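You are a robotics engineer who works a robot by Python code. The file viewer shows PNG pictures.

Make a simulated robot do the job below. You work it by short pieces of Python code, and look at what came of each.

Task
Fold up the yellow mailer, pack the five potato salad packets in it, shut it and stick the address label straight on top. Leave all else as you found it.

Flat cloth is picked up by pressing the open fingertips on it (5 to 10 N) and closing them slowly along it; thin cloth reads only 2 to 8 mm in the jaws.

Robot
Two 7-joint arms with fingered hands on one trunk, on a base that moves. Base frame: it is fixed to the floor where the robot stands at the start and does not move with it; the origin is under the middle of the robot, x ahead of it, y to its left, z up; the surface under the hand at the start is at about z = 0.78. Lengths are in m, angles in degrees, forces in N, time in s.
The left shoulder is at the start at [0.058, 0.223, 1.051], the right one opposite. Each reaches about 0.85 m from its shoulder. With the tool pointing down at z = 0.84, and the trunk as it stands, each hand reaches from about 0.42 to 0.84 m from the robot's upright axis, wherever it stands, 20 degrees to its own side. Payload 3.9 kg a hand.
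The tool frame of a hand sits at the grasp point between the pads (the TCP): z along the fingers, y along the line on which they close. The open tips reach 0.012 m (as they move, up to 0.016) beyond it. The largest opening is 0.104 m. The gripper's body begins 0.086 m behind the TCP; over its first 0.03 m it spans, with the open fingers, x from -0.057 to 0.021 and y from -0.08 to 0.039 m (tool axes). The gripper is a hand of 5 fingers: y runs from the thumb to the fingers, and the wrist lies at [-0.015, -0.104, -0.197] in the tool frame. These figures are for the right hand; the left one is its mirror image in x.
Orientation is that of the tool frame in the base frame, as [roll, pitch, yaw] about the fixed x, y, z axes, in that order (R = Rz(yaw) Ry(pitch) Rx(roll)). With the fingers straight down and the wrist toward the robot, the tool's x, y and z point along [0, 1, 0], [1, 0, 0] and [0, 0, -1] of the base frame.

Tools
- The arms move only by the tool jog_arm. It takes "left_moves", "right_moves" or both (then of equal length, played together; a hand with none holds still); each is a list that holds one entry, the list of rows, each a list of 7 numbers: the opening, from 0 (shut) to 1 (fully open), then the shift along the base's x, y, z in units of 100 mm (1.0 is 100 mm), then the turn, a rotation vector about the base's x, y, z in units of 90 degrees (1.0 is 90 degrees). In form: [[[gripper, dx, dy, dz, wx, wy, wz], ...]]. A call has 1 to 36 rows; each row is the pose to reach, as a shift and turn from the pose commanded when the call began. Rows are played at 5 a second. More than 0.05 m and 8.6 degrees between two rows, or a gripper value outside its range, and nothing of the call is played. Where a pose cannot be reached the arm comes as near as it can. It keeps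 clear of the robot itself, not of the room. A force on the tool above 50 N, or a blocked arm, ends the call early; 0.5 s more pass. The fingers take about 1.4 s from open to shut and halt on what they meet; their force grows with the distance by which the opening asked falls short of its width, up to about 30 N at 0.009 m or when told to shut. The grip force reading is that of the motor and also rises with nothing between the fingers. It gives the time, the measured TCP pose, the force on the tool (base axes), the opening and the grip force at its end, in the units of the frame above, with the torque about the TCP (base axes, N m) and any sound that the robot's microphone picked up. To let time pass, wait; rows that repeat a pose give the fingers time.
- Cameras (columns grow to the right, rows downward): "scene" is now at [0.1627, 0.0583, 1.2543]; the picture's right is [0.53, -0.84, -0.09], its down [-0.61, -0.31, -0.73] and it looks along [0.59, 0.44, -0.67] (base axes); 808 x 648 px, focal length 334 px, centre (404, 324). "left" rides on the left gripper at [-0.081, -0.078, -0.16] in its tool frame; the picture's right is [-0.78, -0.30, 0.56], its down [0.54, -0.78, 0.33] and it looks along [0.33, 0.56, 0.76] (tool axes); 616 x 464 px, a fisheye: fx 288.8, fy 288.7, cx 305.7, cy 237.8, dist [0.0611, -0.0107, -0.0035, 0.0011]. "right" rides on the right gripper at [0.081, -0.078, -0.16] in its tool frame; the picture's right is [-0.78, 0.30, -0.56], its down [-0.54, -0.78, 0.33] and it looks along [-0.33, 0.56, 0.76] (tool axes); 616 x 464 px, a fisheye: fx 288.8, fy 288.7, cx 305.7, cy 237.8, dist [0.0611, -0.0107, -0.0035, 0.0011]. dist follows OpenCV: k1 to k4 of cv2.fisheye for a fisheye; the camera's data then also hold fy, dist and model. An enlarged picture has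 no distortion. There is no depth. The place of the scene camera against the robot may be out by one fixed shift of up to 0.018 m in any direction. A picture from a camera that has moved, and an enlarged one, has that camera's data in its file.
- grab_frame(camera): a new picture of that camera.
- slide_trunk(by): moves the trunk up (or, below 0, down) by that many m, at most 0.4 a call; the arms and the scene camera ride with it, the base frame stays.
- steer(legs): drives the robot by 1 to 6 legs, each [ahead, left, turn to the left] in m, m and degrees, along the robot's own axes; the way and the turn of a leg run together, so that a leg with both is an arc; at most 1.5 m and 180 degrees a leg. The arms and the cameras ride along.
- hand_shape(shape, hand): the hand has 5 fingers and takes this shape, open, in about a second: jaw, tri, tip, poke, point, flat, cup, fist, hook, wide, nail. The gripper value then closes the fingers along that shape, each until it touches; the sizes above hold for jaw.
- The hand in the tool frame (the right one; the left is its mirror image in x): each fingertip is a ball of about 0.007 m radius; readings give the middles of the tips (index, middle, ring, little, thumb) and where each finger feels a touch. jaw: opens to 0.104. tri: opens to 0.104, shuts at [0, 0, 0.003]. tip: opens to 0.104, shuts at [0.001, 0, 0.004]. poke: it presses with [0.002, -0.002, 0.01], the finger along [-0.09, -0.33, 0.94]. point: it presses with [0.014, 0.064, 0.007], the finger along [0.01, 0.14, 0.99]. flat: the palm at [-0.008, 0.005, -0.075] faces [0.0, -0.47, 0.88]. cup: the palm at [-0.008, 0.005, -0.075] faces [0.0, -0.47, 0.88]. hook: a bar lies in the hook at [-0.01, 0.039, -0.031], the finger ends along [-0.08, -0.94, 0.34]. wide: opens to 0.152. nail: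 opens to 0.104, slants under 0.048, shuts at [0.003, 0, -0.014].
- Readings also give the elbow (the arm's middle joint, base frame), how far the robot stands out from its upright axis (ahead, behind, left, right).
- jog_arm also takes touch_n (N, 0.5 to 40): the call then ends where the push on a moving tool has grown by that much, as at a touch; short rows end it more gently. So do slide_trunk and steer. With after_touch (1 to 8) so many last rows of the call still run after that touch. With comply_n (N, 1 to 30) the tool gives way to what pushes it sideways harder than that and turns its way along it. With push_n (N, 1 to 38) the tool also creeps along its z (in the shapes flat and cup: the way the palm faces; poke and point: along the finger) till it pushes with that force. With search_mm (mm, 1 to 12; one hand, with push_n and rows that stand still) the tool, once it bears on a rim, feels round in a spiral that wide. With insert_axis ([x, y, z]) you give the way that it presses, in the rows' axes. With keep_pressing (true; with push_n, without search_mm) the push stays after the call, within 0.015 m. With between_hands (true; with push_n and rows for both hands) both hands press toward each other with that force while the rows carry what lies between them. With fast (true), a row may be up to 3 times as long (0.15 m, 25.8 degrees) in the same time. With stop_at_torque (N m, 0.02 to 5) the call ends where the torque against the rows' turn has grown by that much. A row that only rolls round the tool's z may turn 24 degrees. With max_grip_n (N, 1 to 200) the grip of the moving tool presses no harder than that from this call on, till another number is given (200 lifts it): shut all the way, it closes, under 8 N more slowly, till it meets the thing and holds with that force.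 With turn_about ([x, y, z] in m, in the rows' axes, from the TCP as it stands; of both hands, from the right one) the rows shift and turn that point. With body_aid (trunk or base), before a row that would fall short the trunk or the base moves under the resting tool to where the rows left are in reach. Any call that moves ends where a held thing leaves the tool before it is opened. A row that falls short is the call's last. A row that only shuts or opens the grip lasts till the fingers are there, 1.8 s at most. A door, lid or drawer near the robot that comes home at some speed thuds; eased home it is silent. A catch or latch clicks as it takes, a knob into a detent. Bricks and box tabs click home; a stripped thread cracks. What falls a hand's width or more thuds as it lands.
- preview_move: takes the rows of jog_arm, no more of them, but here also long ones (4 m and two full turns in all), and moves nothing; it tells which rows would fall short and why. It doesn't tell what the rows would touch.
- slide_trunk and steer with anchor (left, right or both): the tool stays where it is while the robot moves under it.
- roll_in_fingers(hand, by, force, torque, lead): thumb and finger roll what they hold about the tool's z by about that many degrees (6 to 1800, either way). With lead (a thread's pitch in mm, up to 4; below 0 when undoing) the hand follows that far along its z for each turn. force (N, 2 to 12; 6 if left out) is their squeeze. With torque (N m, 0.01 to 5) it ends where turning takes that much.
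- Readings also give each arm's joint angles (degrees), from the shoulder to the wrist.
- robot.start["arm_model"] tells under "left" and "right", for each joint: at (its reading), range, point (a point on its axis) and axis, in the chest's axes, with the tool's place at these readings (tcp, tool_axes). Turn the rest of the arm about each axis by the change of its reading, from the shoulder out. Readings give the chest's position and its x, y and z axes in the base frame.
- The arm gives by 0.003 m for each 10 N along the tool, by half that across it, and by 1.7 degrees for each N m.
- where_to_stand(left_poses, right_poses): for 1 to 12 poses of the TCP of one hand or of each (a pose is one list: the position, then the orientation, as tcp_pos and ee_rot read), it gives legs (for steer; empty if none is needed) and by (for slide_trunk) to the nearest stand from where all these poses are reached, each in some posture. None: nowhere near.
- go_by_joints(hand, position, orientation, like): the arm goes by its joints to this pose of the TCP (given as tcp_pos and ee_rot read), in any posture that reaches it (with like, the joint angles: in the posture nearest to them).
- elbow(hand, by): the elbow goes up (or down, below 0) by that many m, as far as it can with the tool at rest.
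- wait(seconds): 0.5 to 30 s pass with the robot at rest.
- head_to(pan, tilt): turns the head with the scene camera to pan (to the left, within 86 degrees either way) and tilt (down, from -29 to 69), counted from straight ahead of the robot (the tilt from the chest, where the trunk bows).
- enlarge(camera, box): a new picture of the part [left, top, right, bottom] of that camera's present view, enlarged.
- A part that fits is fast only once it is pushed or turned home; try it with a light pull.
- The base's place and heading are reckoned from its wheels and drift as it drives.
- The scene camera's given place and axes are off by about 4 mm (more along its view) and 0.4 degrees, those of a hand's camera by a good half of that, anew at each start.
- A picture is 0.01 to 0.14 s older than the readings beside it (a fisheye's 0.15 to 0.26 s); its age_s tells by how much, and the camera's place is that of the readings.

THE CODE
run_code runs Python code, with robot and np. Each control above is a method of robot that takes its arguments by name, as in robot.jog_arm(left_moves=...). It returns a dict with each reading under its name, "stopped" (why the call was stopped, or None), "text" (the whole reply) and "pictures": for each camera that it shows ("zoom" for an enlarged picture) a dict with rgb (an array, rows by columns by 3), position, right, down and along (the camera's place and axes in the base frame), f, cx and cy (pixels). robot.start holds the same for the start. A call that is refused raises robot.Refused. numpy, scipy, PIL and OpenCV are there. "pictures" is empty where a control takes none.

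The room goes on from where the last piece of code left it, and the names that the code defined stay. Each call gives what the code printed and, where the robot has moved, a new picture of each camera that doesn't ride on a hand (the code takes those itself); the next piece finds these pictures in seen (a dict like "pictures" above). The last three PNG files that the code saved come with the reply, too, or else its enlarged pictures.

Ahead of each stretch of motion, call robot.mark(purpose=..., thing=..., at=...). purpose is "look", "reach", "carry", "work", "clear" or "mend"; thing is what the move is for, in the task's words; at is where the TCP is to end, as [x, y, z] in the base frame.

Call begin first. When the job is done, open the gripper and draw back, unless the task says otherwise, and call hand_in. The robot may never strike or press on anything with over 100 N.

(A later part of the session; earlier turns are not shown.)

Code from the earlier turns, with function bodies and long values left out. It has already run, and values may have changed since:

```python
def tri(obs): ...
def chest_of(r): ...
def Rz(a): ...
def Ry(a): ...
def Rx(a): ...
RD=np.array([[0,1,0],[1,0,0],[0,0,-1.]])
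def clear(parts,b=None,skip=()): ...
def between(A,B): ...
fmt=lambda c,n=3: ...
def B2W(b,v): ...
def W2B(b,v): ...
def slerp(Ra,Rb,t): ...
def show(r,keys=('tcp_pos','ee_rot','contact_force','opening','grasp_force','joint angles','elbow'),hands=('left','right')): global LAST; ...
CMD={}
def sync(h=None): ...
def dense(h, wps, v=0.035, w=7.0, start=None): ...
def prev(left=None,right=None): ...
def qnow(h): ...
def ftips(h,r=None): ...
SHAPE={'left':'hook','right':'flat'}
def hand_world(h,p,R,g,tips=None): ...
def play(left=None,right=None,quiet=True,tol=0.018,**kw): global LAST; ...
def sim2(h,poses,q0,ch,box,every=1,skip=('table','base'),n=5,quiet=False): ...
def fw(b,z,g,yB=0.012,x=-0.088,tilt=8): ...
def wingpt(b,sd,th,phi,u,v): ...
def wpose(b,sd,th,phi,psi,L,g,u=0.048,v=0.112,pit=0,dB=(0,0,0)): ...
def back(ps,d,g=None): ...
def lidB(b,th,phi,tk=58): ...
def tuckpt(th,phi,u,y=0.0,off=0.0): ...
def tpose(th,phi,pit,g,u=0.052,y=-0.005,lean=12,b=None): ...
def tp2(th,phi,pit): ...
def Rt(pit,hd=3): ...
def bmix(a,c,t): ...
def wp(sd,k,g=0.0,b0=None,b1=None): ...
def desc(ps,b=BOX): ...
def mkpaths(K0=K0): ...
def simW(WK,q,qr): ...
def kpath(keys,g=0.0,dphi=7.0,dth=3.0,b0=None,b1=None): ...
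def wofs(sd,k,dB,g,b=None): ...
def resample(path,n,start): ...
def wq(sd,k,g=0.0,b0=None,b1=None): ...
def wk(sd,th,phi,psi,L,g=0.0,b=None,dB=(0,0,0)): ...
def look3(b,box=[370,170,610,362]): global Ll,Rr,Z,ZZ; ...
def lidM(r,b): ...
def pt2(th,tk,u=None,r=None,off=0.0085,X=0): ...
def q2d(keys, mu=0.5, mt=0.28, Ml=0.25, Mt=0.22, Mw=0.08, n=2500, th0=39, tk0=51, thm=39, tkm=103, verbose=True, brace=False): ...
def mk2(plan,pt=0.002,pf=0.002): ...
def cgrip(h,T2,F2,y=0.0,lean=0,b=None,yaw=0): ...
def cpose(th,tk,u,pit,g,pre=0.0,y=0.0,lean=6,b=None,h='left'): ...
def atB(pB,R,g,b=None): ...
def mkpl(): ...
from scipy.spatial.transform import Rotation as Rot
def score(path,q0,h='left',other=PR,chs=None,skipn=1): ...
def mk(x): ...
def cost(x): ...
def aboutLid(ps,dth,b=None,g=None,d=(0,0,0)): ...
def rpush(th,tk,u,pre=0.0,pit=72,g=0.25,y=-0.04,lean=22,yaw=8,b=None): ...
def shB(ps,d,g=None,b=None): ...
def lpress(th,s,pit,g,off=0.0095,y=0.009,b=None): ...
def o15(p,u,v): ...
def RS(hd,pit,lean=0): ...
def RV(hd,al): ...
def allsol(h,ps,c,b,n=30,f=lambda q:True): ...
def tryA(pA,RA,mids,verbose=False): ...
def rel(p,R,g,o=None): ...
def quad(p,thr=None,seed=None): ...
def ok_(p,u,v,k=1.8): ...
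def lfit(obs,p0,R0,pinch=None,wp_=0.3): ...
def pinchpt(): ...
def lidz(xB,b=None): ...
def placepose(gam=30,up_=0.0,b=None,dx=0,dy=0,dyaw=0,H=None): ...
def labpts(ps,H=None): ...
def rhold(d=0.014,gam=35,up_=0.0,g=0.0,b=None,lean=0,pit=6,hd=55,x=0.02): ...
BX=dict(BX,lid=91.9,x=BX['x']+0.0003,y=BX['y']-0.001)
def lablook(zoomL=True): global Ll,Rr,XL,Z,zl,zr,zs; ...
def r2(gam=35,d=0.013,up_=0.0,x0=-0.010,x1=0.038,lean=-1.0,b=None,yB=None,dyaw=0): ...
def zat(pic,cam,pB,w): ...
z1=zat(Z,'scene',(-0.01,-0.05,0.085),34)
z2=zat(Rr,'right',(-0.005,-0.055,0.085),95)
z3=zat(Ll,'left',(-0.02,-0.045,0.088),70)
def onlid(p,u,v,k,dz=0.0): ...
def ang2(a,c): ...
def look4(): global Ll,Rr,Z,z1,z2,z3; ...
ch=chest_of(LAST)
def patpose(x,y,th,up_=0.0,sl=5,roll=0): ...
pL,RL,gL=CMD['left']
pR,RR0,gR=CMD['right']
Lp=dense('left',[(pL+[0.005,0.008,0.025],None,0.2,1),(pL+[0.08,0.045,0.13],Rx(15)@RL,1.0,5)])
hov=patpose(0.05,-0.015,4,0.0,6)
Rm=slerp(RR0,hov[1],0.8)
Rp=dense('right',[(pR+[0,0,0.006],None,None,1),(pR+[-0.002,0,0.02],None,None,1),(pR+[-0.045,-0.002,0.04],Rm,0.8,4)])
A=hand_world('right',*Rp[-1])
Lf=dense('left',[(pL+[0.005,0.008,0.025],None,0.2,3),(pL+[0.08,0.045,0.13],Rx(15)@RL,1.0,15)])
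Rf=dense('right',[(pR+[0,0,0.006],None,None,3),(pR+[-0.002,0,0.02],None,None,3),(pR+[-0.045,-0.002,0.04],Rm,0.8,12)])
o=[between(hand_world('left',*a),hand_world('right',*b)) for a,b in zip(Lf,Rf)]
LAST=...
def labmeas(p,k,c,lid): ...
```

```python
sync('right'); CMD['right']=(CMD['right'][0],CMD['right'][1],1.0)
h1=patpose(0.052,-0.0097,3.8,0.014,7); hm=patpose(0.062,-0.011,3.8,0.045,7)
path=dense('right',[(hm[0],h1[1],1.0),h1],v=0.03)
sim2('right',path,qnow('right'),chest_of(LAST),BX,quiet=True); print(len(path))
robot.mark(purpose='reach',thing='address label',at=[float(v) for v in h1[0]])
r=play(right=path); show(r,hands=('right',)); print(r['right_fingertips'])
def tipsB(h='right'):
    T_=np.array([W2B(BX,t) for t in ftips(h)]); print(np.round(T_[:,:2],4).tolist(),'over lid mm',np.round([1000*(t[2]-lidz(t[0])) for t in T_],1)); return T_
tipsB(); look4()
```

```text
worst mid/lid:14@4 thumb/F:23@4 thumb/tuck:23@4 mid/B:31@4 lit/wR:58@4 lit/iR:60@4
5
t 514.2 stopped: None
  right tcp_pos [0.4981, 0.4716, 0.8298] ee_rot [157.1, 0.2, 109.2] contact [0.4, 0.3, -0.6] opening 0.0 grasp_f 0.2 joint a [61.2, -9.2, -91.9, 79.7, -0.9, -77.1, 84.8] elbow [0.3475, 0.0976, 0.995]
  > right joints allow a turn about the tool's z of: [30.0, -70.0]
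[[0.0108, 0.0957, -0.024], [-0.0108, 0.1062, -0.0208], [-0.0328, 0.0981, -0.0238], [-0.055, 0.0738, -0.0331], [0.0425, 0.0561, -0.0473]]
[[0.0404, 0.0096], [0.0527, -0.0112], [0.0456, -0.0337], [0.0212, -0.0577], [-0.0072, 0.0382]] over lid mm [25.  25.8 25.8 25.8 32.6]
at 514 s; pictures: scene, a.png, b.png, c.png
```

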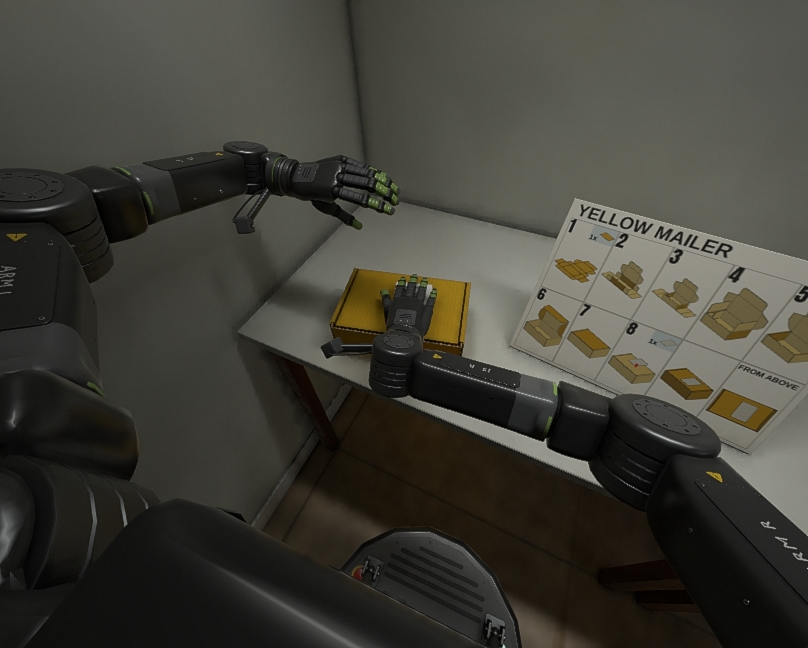

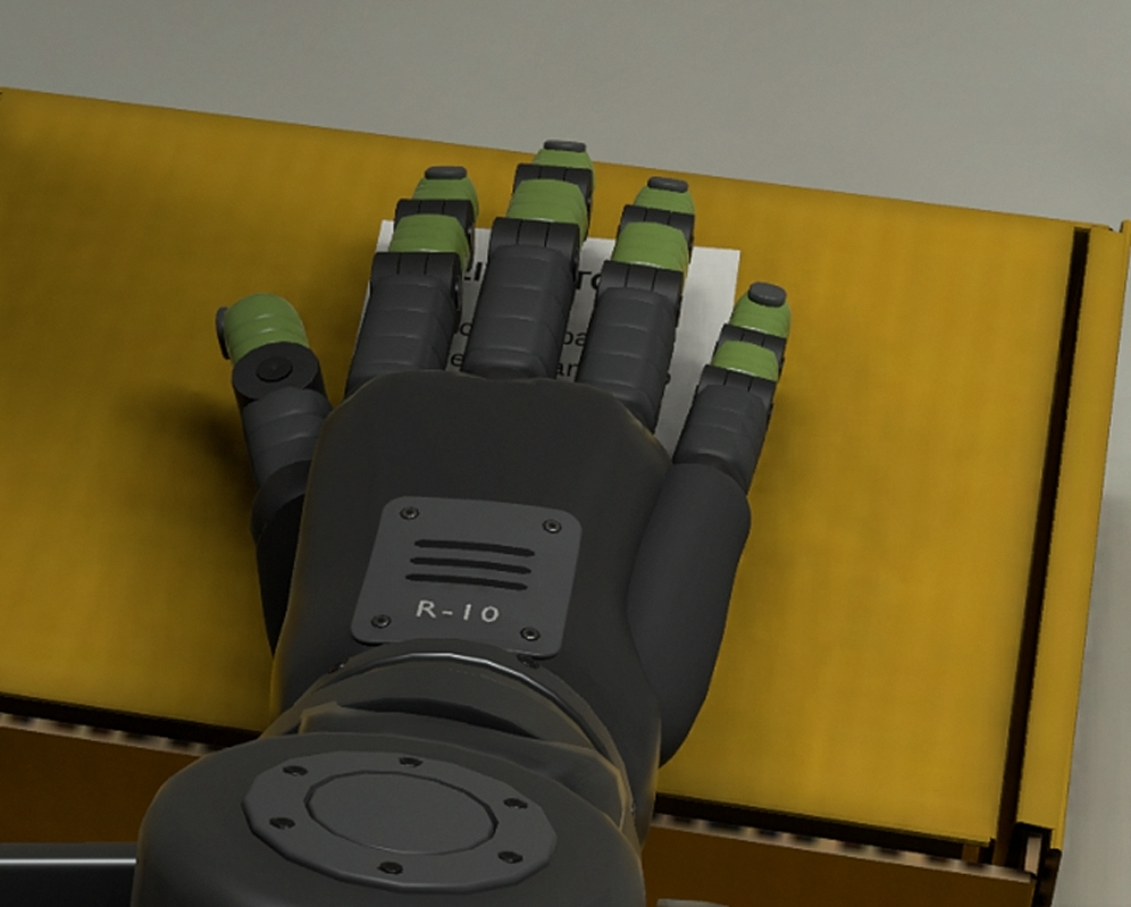

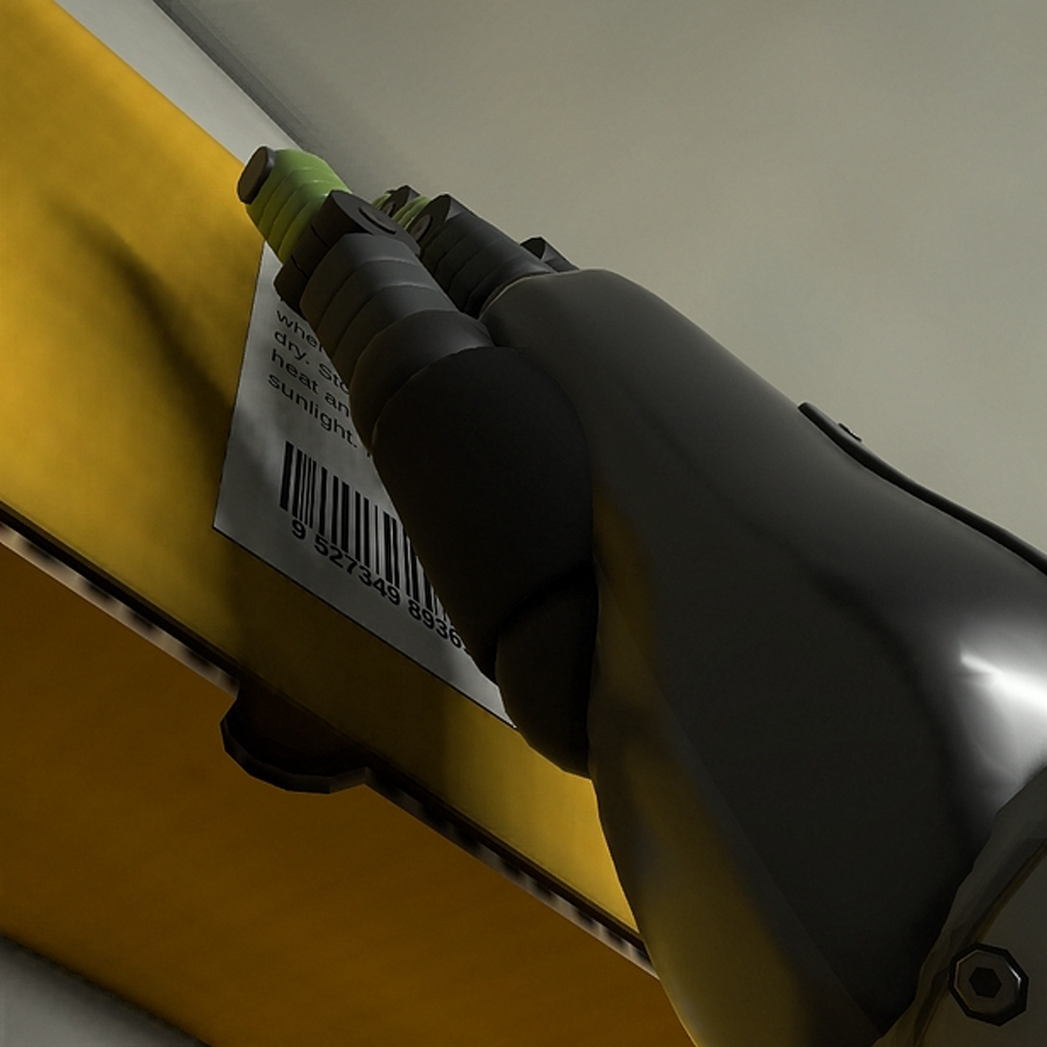

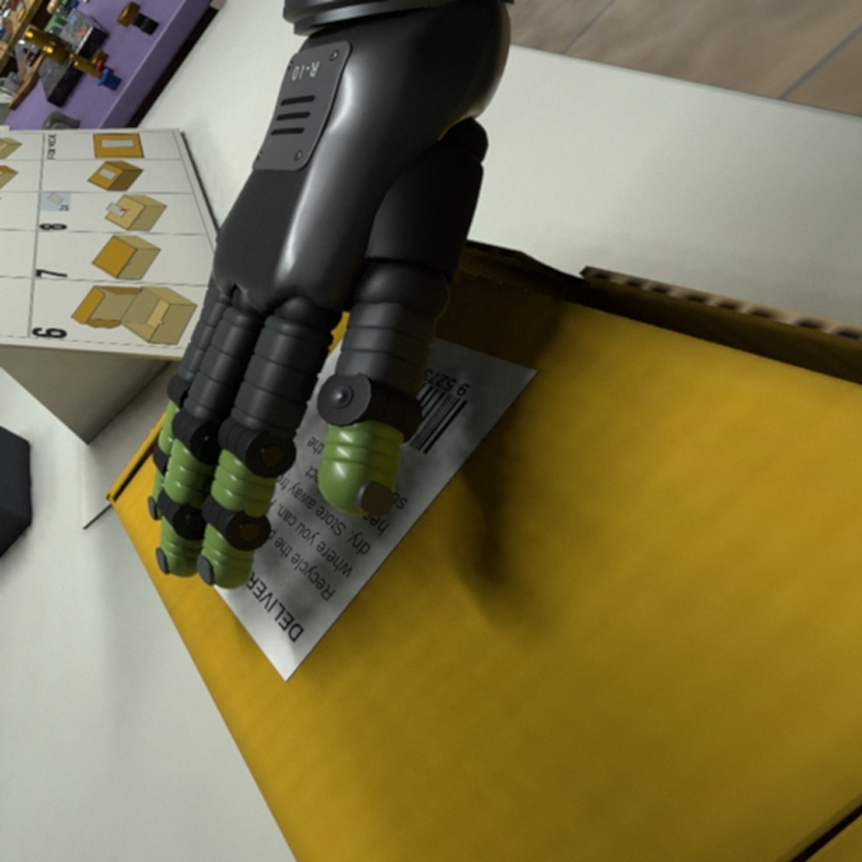

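```python
FTn=np.array(r['right_fingertips'])
def pat(x,y,th,hgt,sl=9,roll=0):
    R=Rz(BX['yaw']+th)@Ry(sl-1.9)@Rx(roll)@Ry(-28)@RD
    return (B2W(BX,np.array([x,y,lidz(x)+hgt]))-R@FTn[1],R,1.0)
a=pat(0.053,-0.0085,3.8,0.0135); b=pat(0.053,-0.0085,3.8,0.0045)
robot.mark(purpose='work',thing='address label',at=[float(v) for v in pat(0.053,-0.0085,3.8,0.009)[0]])
path=dense('right',[(*a,3),(*b,9)])
r=play(right=path,touch_n=2.0); show(r,hands=('right',)); T0=tipsB(); look4()
```

```text
[right off target by 1.3 mm 0.7 deg -> resync]
t 517.3 stopped: stopped in row 11 (right hand): the force on the tool changed by as much as was asked; the commanded pose now lies on the row's line, as far along as the tool got
  right tcp_pos [0.4954, 0.4732, 0.8127] ee_rot [158.5, 0.2, 109.3] contact [-0.7, 0.0, 1.8] opening 0.0961 grasp_f 0.0 joint a [59.8, -9.8, -92.0, 77.5, -0.9, -75.5, 84.7] elbow [0.3442, 0.1002, 0.9881]
  > right_touch: [-, [-0.0097, 0.1044, -0.0136], -, -, -]
  > right joints allow a turn about the tool's z of: [20.0, -70.0]
  > stopped in row 11 (right hand): the force on the tool changed by as much as was asked; the commanded pose now lies on the row's line, as far along as the tool got
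[[0.04, 0.0133], [0.052, -0.0081], [0.0449, -0.0312], [0.0197, -0.0537], [-0.008, 0.0389]] over lid mm [ 6.7  5.6  6.7  6.8 14.5]
at 518 s; pictures: scene, a.png, b.png, c.png
```

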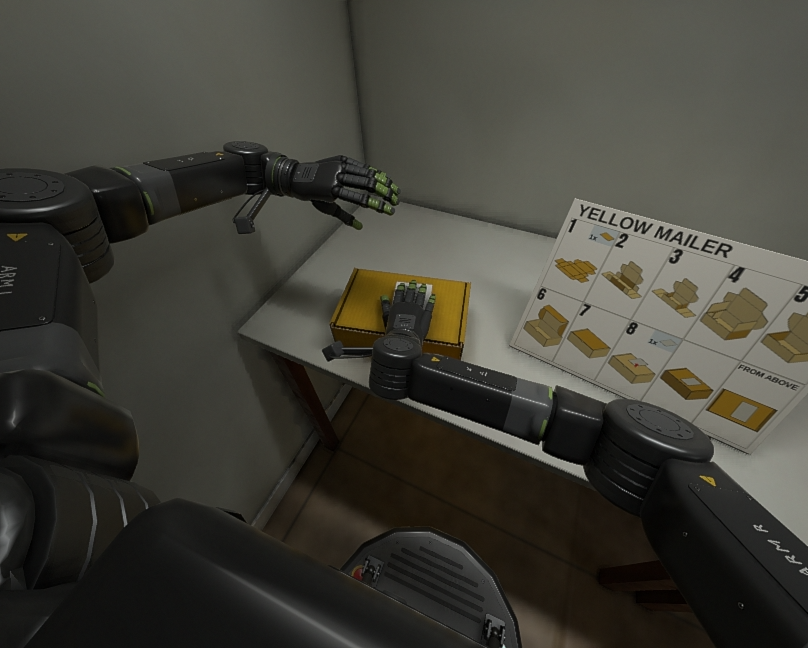

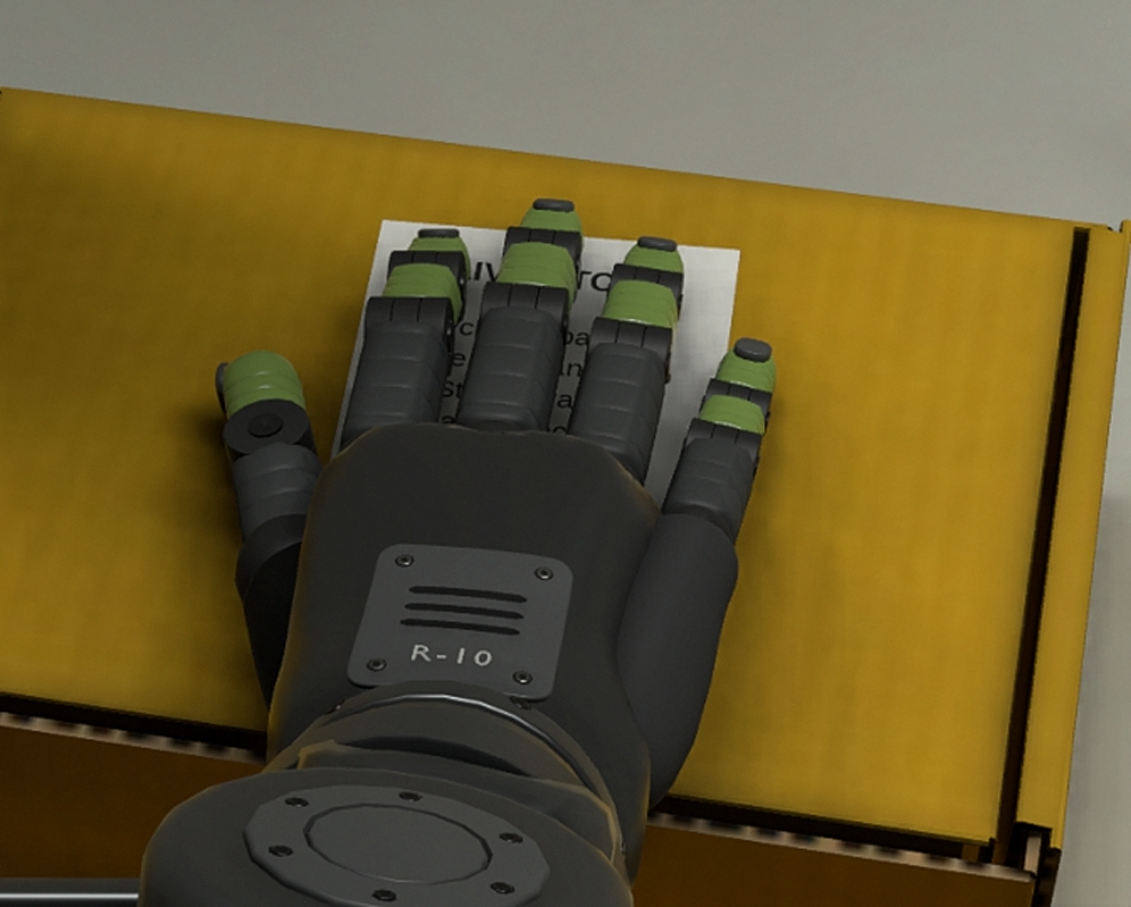

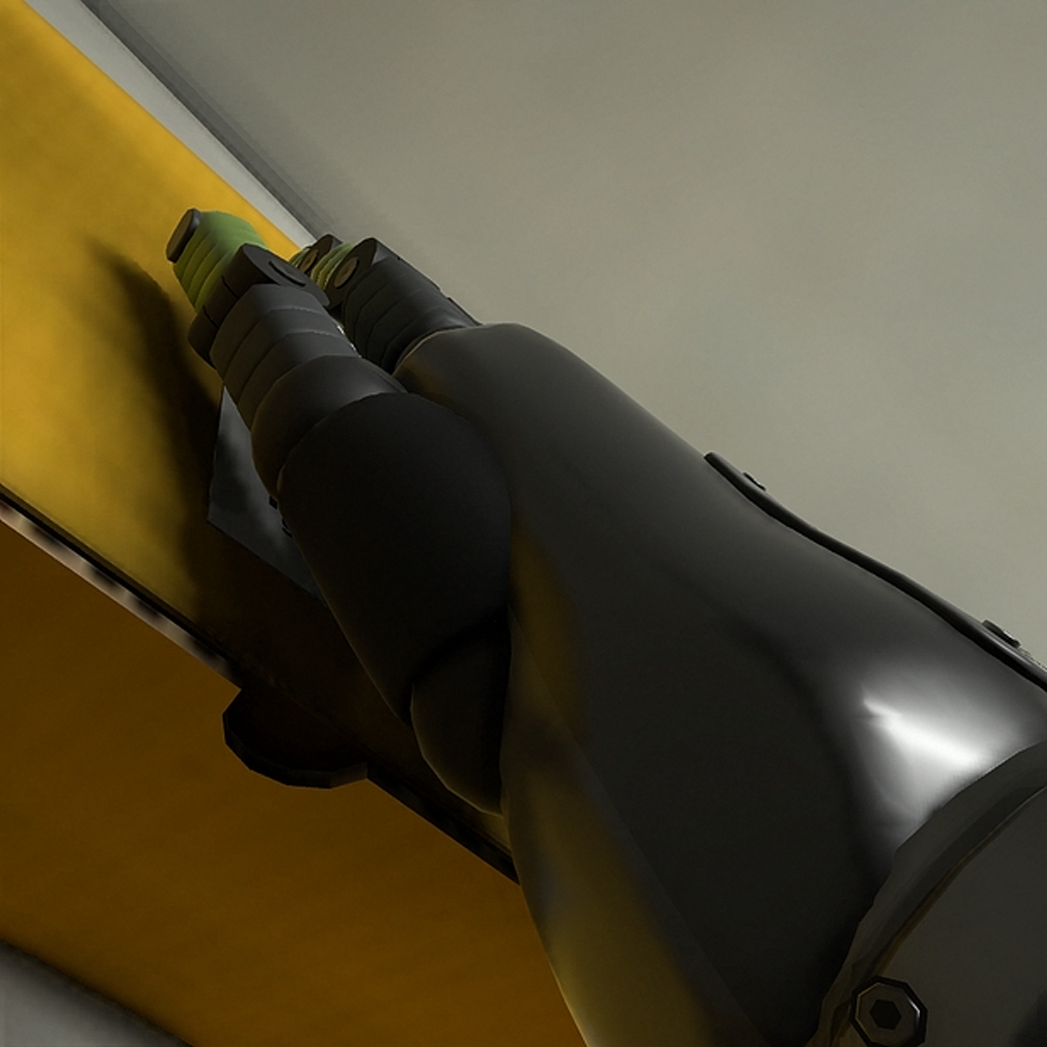

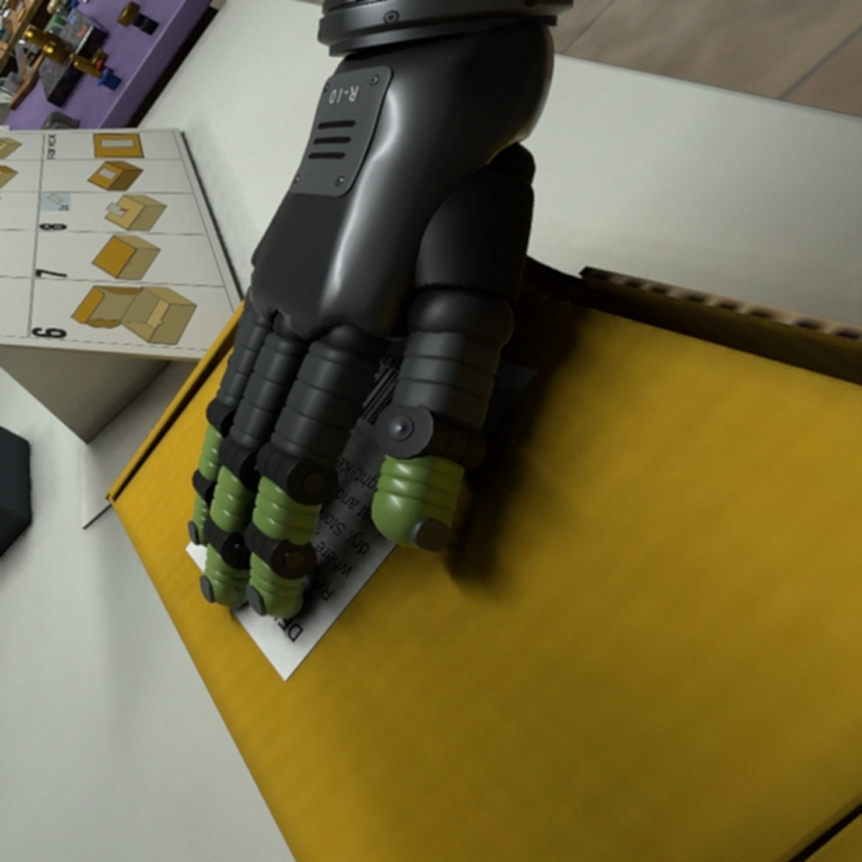

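```python
z1a=z1; z3a=z3
p0,R0,_=CMD['right']; tipw=p0+R0@FTn[1]; piv=B2W(BX,np.array([-0.04,-0.016,0.08]))
ax=Rz(BX['yaw']+3.8)@np.array([0,1,0.])
R1=Rot.from_rotvec(-np.radians(1.2)*ax).as_matrix()@R0; p1=tipw-R1@FTn[1]
rows=[(p1,R1,1.0)]*3
for i in range(1,6):
    Q=Rz(-3.8*i/5); rows.append((piv+Q@(p1-piv),Q@R1,1.0))
robot.mark(purpose='work',thing='address label',at=[float(v) for v in rows[-1][0]])
r=play(right=rows,push_n=4); show(r,hands=('right',)); T1=tipsB(); look4()
```

```text
[right off target by 1.2 mm 0.3 deg -> resync]
t 519.7 stopped: None
  right tcp_pos [0.4981, 0.4734, 0.8117] ee_rot [157.5, 0.1, 105.7] contact [-0.3, 0.9, 3.0] opening 0.0961 grasp_f 0.0 joint a [58.7, -11.6, -92.0, 75.2, -3.2, -77.9, 86.9] elbow [0.3381, 0.1111, 0.9839]
  > right_touch: [[0.0123, 0.0941, -0.0197], [-0.0114, 0.1032, -0.0156], [-0.0321, 0.0958, -0.0187], -, -]
  > right joints allow a turn about the tool's z of: [20.0, -70.0]
[[0.0414, 0.0081], [0.0519, -0.0142], [0.0446, -0.0364], [0.0187, -0.0577], [-0.0038, 0.0361]] over lid mm [ 8.6  8.5  7.8  8.5 14. ]
at 520 s; pictures: scene, a.png, b.png, c.png
```

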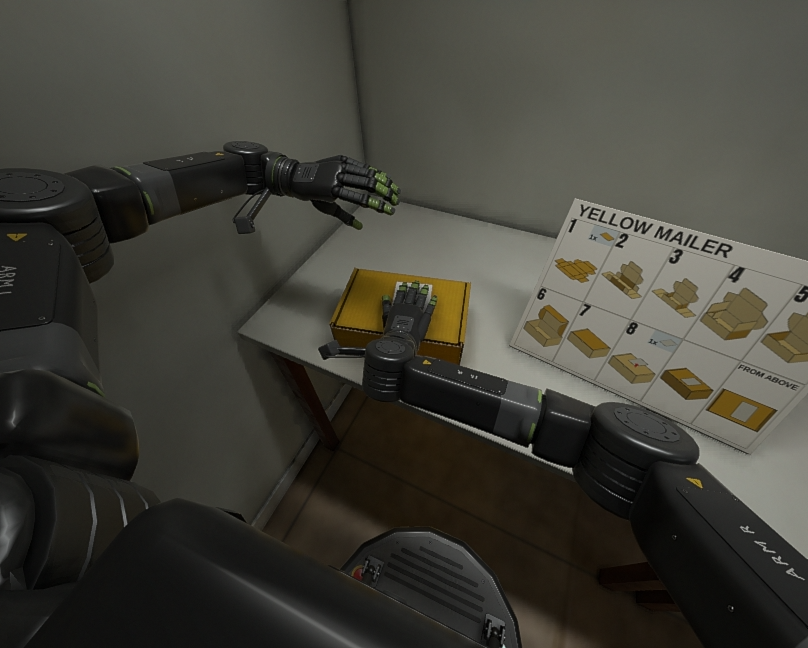

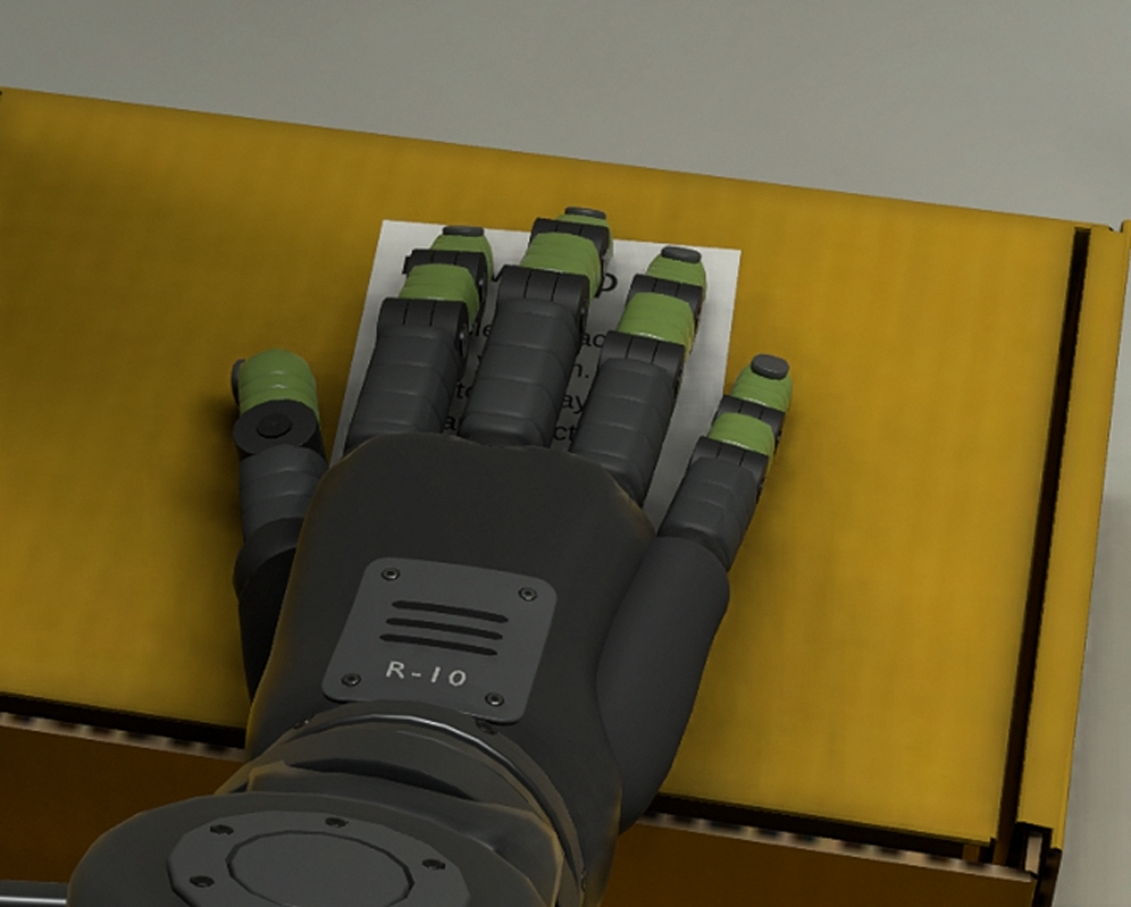

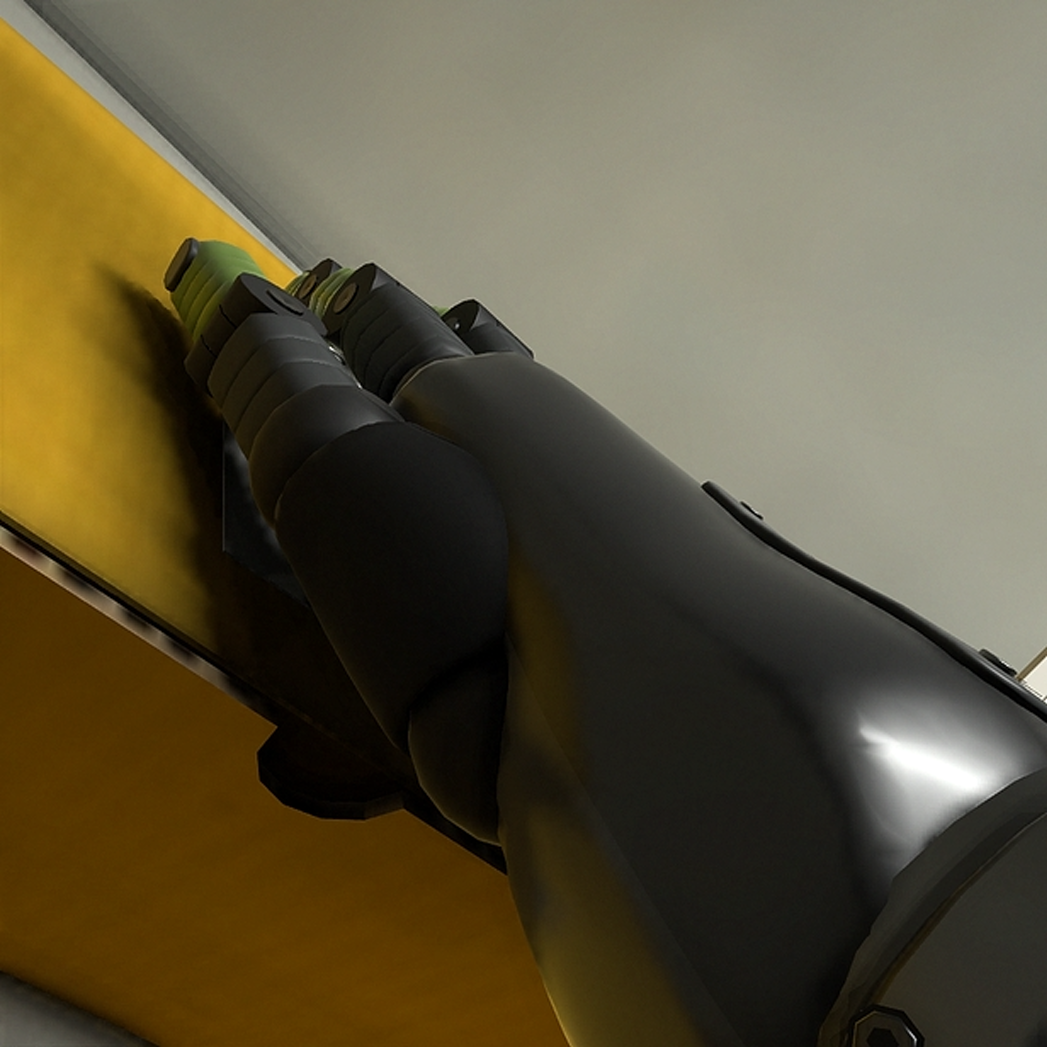

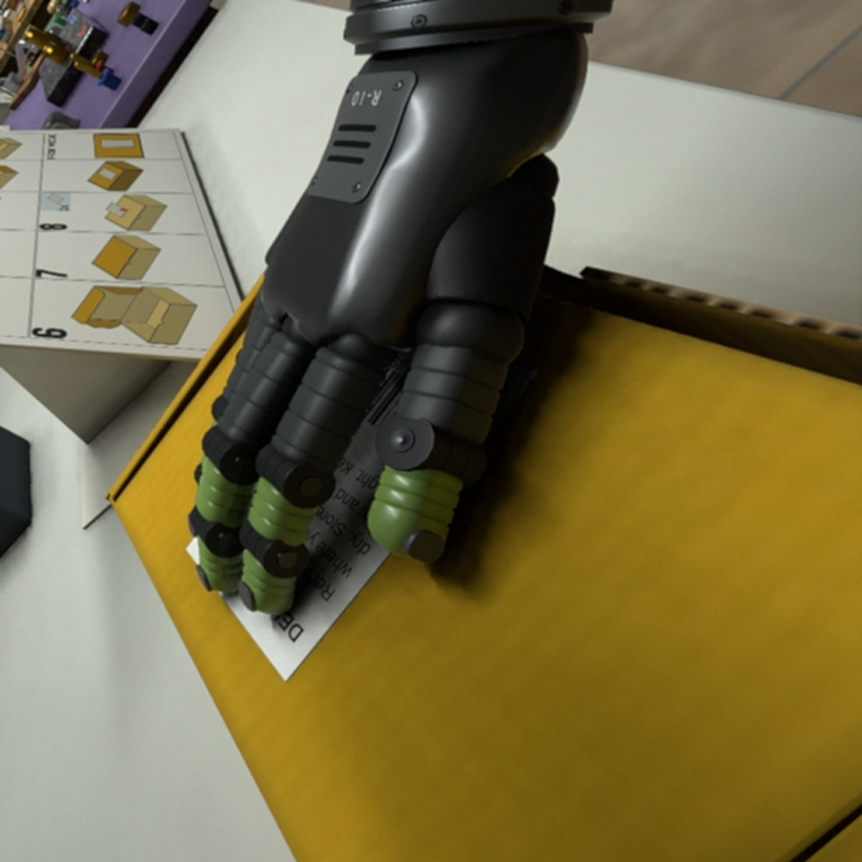

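```python
def wipe(dx,dy=0.0,n=4,still=0):
    p0,R0,_=CMD['right']; d=Rz(BX['yaw'])@np.array([dx,dy,0.033*dx])
    return [(p0,R0,1.0)]*still+[(p0+d*i/n,R0,1.0) for i in range(1,n+1)]
rows=wipe(-0.02,0,4,3)
robot.mark(purpose='work',thing='address label',at=[float(v) for v in rows[-1][0]])
r=play(right=rows,push_n=10); show(r,hands=('right',)); T1=tipsB(); look4()
```

```text
[right off target by 5.4 mm 1.0 deg -> resync]
t 521.9 stopped: None
  right tcp_pos [0.4806, 0.468, 0.8059] ee_rot [156.5, 0.2, 105.7] contact [3.6, 0.9, 8.7] opening 0.0001 grasp_f 0.1 joint a [56.9, -10.8, -93.1, 78.6, -5.8, -80.8, 88.0] elbow [0.332, 0.1024, 0.9759]
  > right_touch: [[0.0125, 0.0946, -0.0212], [-0.0097, 0.1061, -0.0171], [-0.0333, 0.0972, -0.0195], -, -]
  > right joints allow a turn about the tool's z of: [20.0, -80.0]
[[0.0233, 0.0075], [0.035, -0.0159], [0.0242, -0.0377], [-0.0004, -0.0594], [-0.0233, 0.0357]] over lid mm [4.6 4.  4.2 5.9 9.3]
at 522 s; pictures: scene, a.png, b.png, c.png
```

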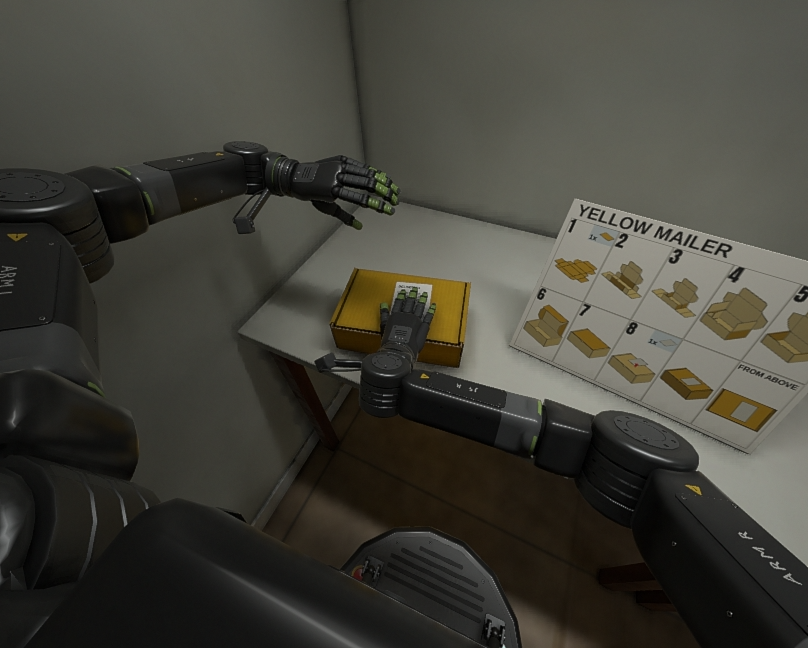

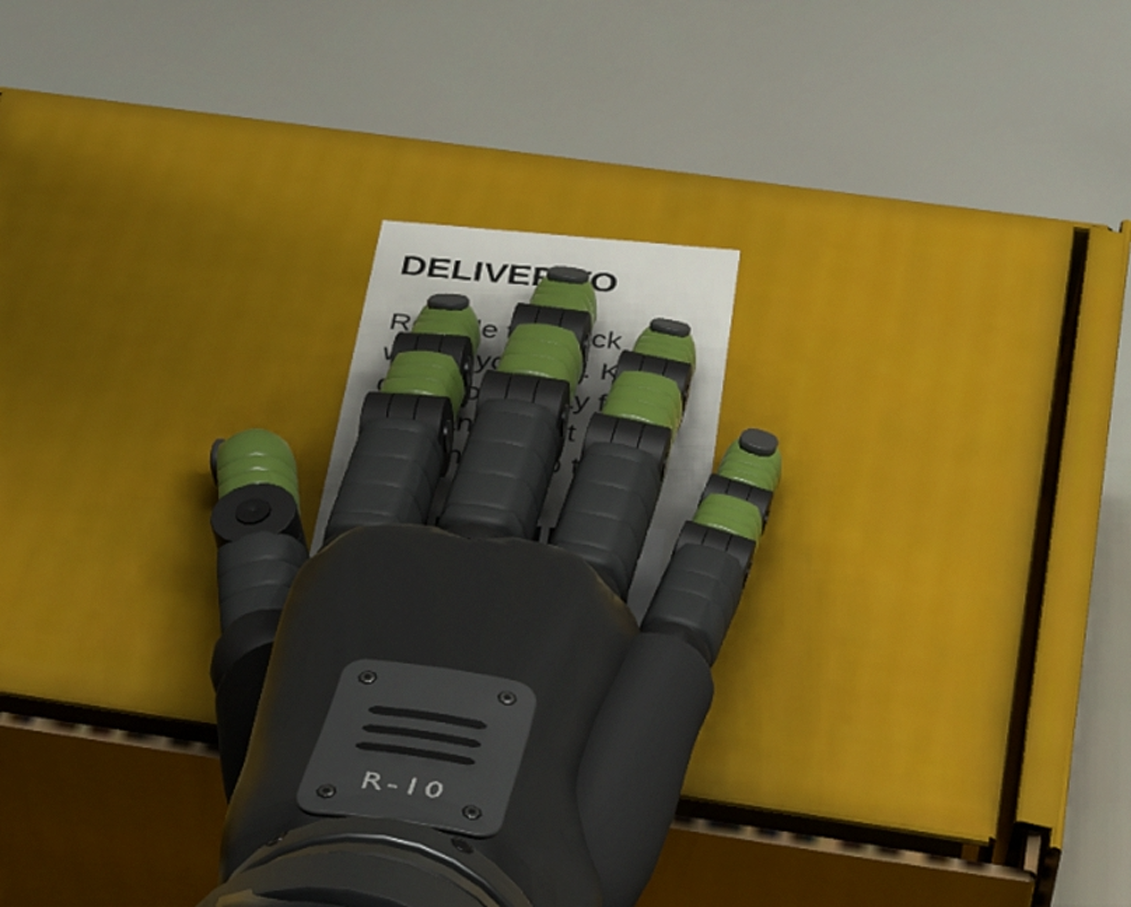

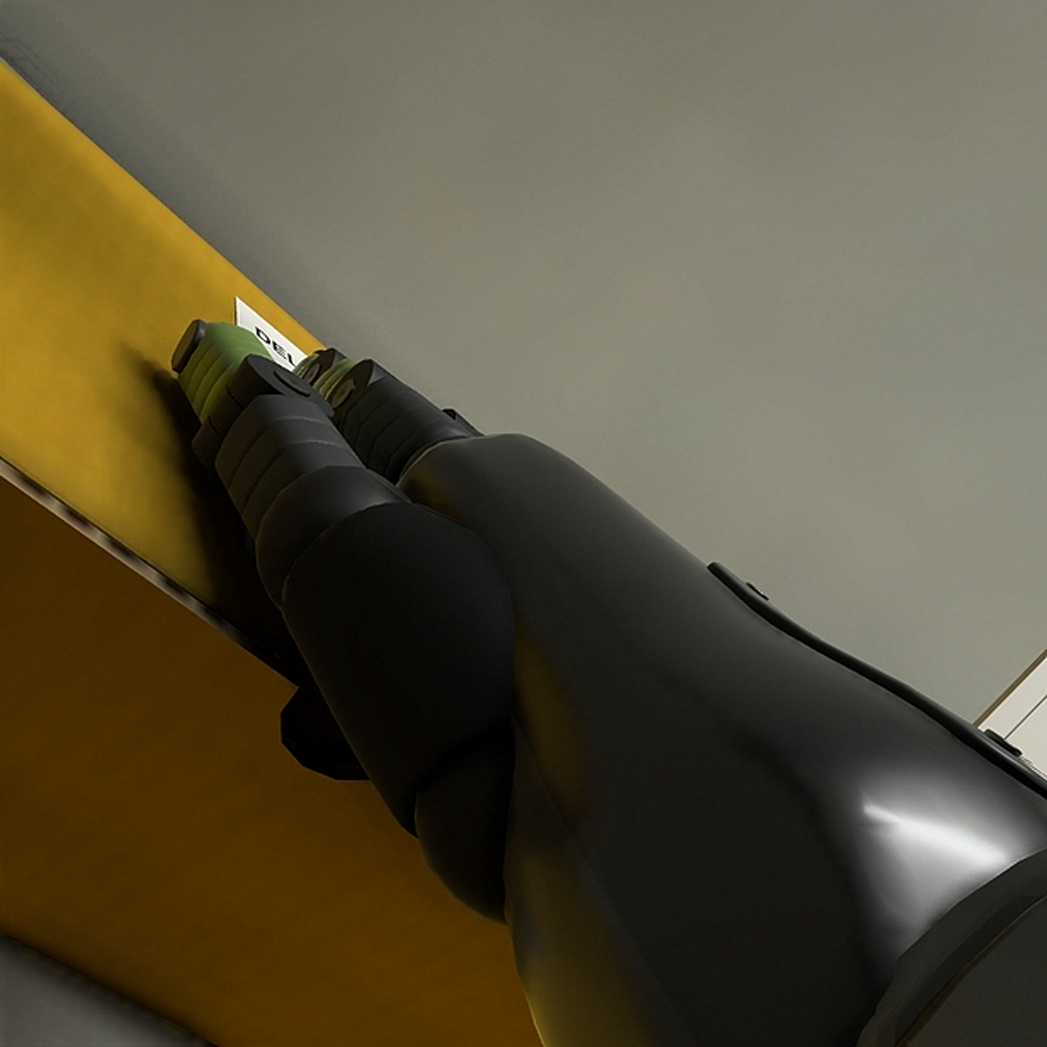

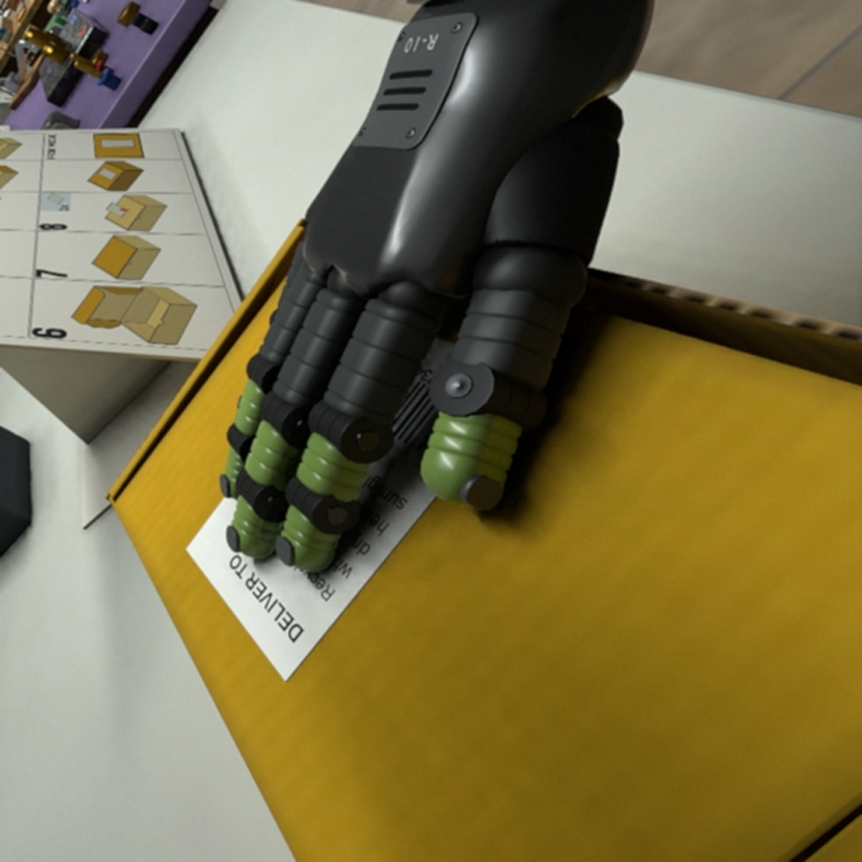

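```python
p0,R0,_=CMD['right']; FTc=np.array(LAST['right_fingertips']); c=FTc[:3].mean(0); cw=p0+R0@c
ax=Rz(BX['yaw'])@np.array([0,1,0.]); rows=[]; N=12
for i in range(1,N+1):
    s=i/N; R_=Rot.from_rotvec(np.radians(4.5*min(1,s*2.2))*ax).as_matrix()@R0
    d=Rz(BX['yaw'])@np.array([-0.071*s,0.0005*s,-0.033*0.071*s]); rows.append((cw+d-R_@c,R_,1.0))
sim2('right',[(a[0]+[0,0,0.003],a[1],a[2]) for a in rows],qnow('right'),chest_of(LAST),BX,every=4,skip=('base','lid'),n=5)
robot.mark(purpose='work',thing='address label',at=[float(v) for v in rows[-1][0]])
r=play(right=rows,push_n=10); show(r,hands=('right',)); T1=tipsB(); look4()
```

```text
0 [0.474 0.466 0.81 ] e0 [ 57 -11 -93  79  -5 -81  87] m12 el [0.33 0.1  0.98] thumb/F:-1 thumb/tuck:2 lit/tuck:12 lit/F:12 idx/tuck:13
4 [0.448 0.459 0.814] e0 [ 56 -10 -92  85  -2 -86  86] m13 el [0.33 0.1  0.97] thumb/F:4 thumb/tuck:4 lit/tuck:9 lit/F:11 idx/tuck:12
8 [0.425 0.453 0.814] e0 [ 55  -9 -93  89  -3 -90  87] m14 el [0.33 0.1  0.97] thumb/F:1 lit/tuck:2 lit/F:4 thumb/tuck:4 idx/tuck:6
11 [0.408 0.449 0.813] e0 [ 54  -9 -94  91  -4 -92  88] m14 el [0.33 0.1  0.96] lit/tuck:-4 lit/F:-2 idx/tuck:1 idx/F:2 mid/tuck:2
   worst lit/tuck:-4@11 lit/F:-2@11 mid/B:49@0 lit/wR:50@0 lit/iR:53@0 lit/sR:53@0
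  [right off target by 4.1 mm 0.6 deg -> resync]
t 525.1 stopped: None
  right tcp_pos [0.4075, 0.4486, 0.8143] ee_rot [161.2, 0.2, 105.2] contact [1.3, 0.5, 8.5] opening 0.0958 grasp_f 0.1 joint a [53.0, -9.4, -93.2, 91.9, -5.2, -93.3, 86.4] elbow [0.3201, 0.0967, 0.9585]
  > right_touch: [[0.0124, 0.093, -0.0175], [-0.0111, 0.1053, -0.015], [-0.0327, 0.0949, -0.0165], -, -]
  > right joints allow a turn about the tool's z of: [20.0, -90.0]
[[-0.0489, 0.0071], [-0.037, -0.0163], [-0.0468, -0.037], [-0.0718, -0.0587], [-0.0933, 0.0359]] over lid mm [ 5.3  5.3  5.6 10.4 17.2]
at 525 s; pictures: scene, a.png, b.png, c.png
```

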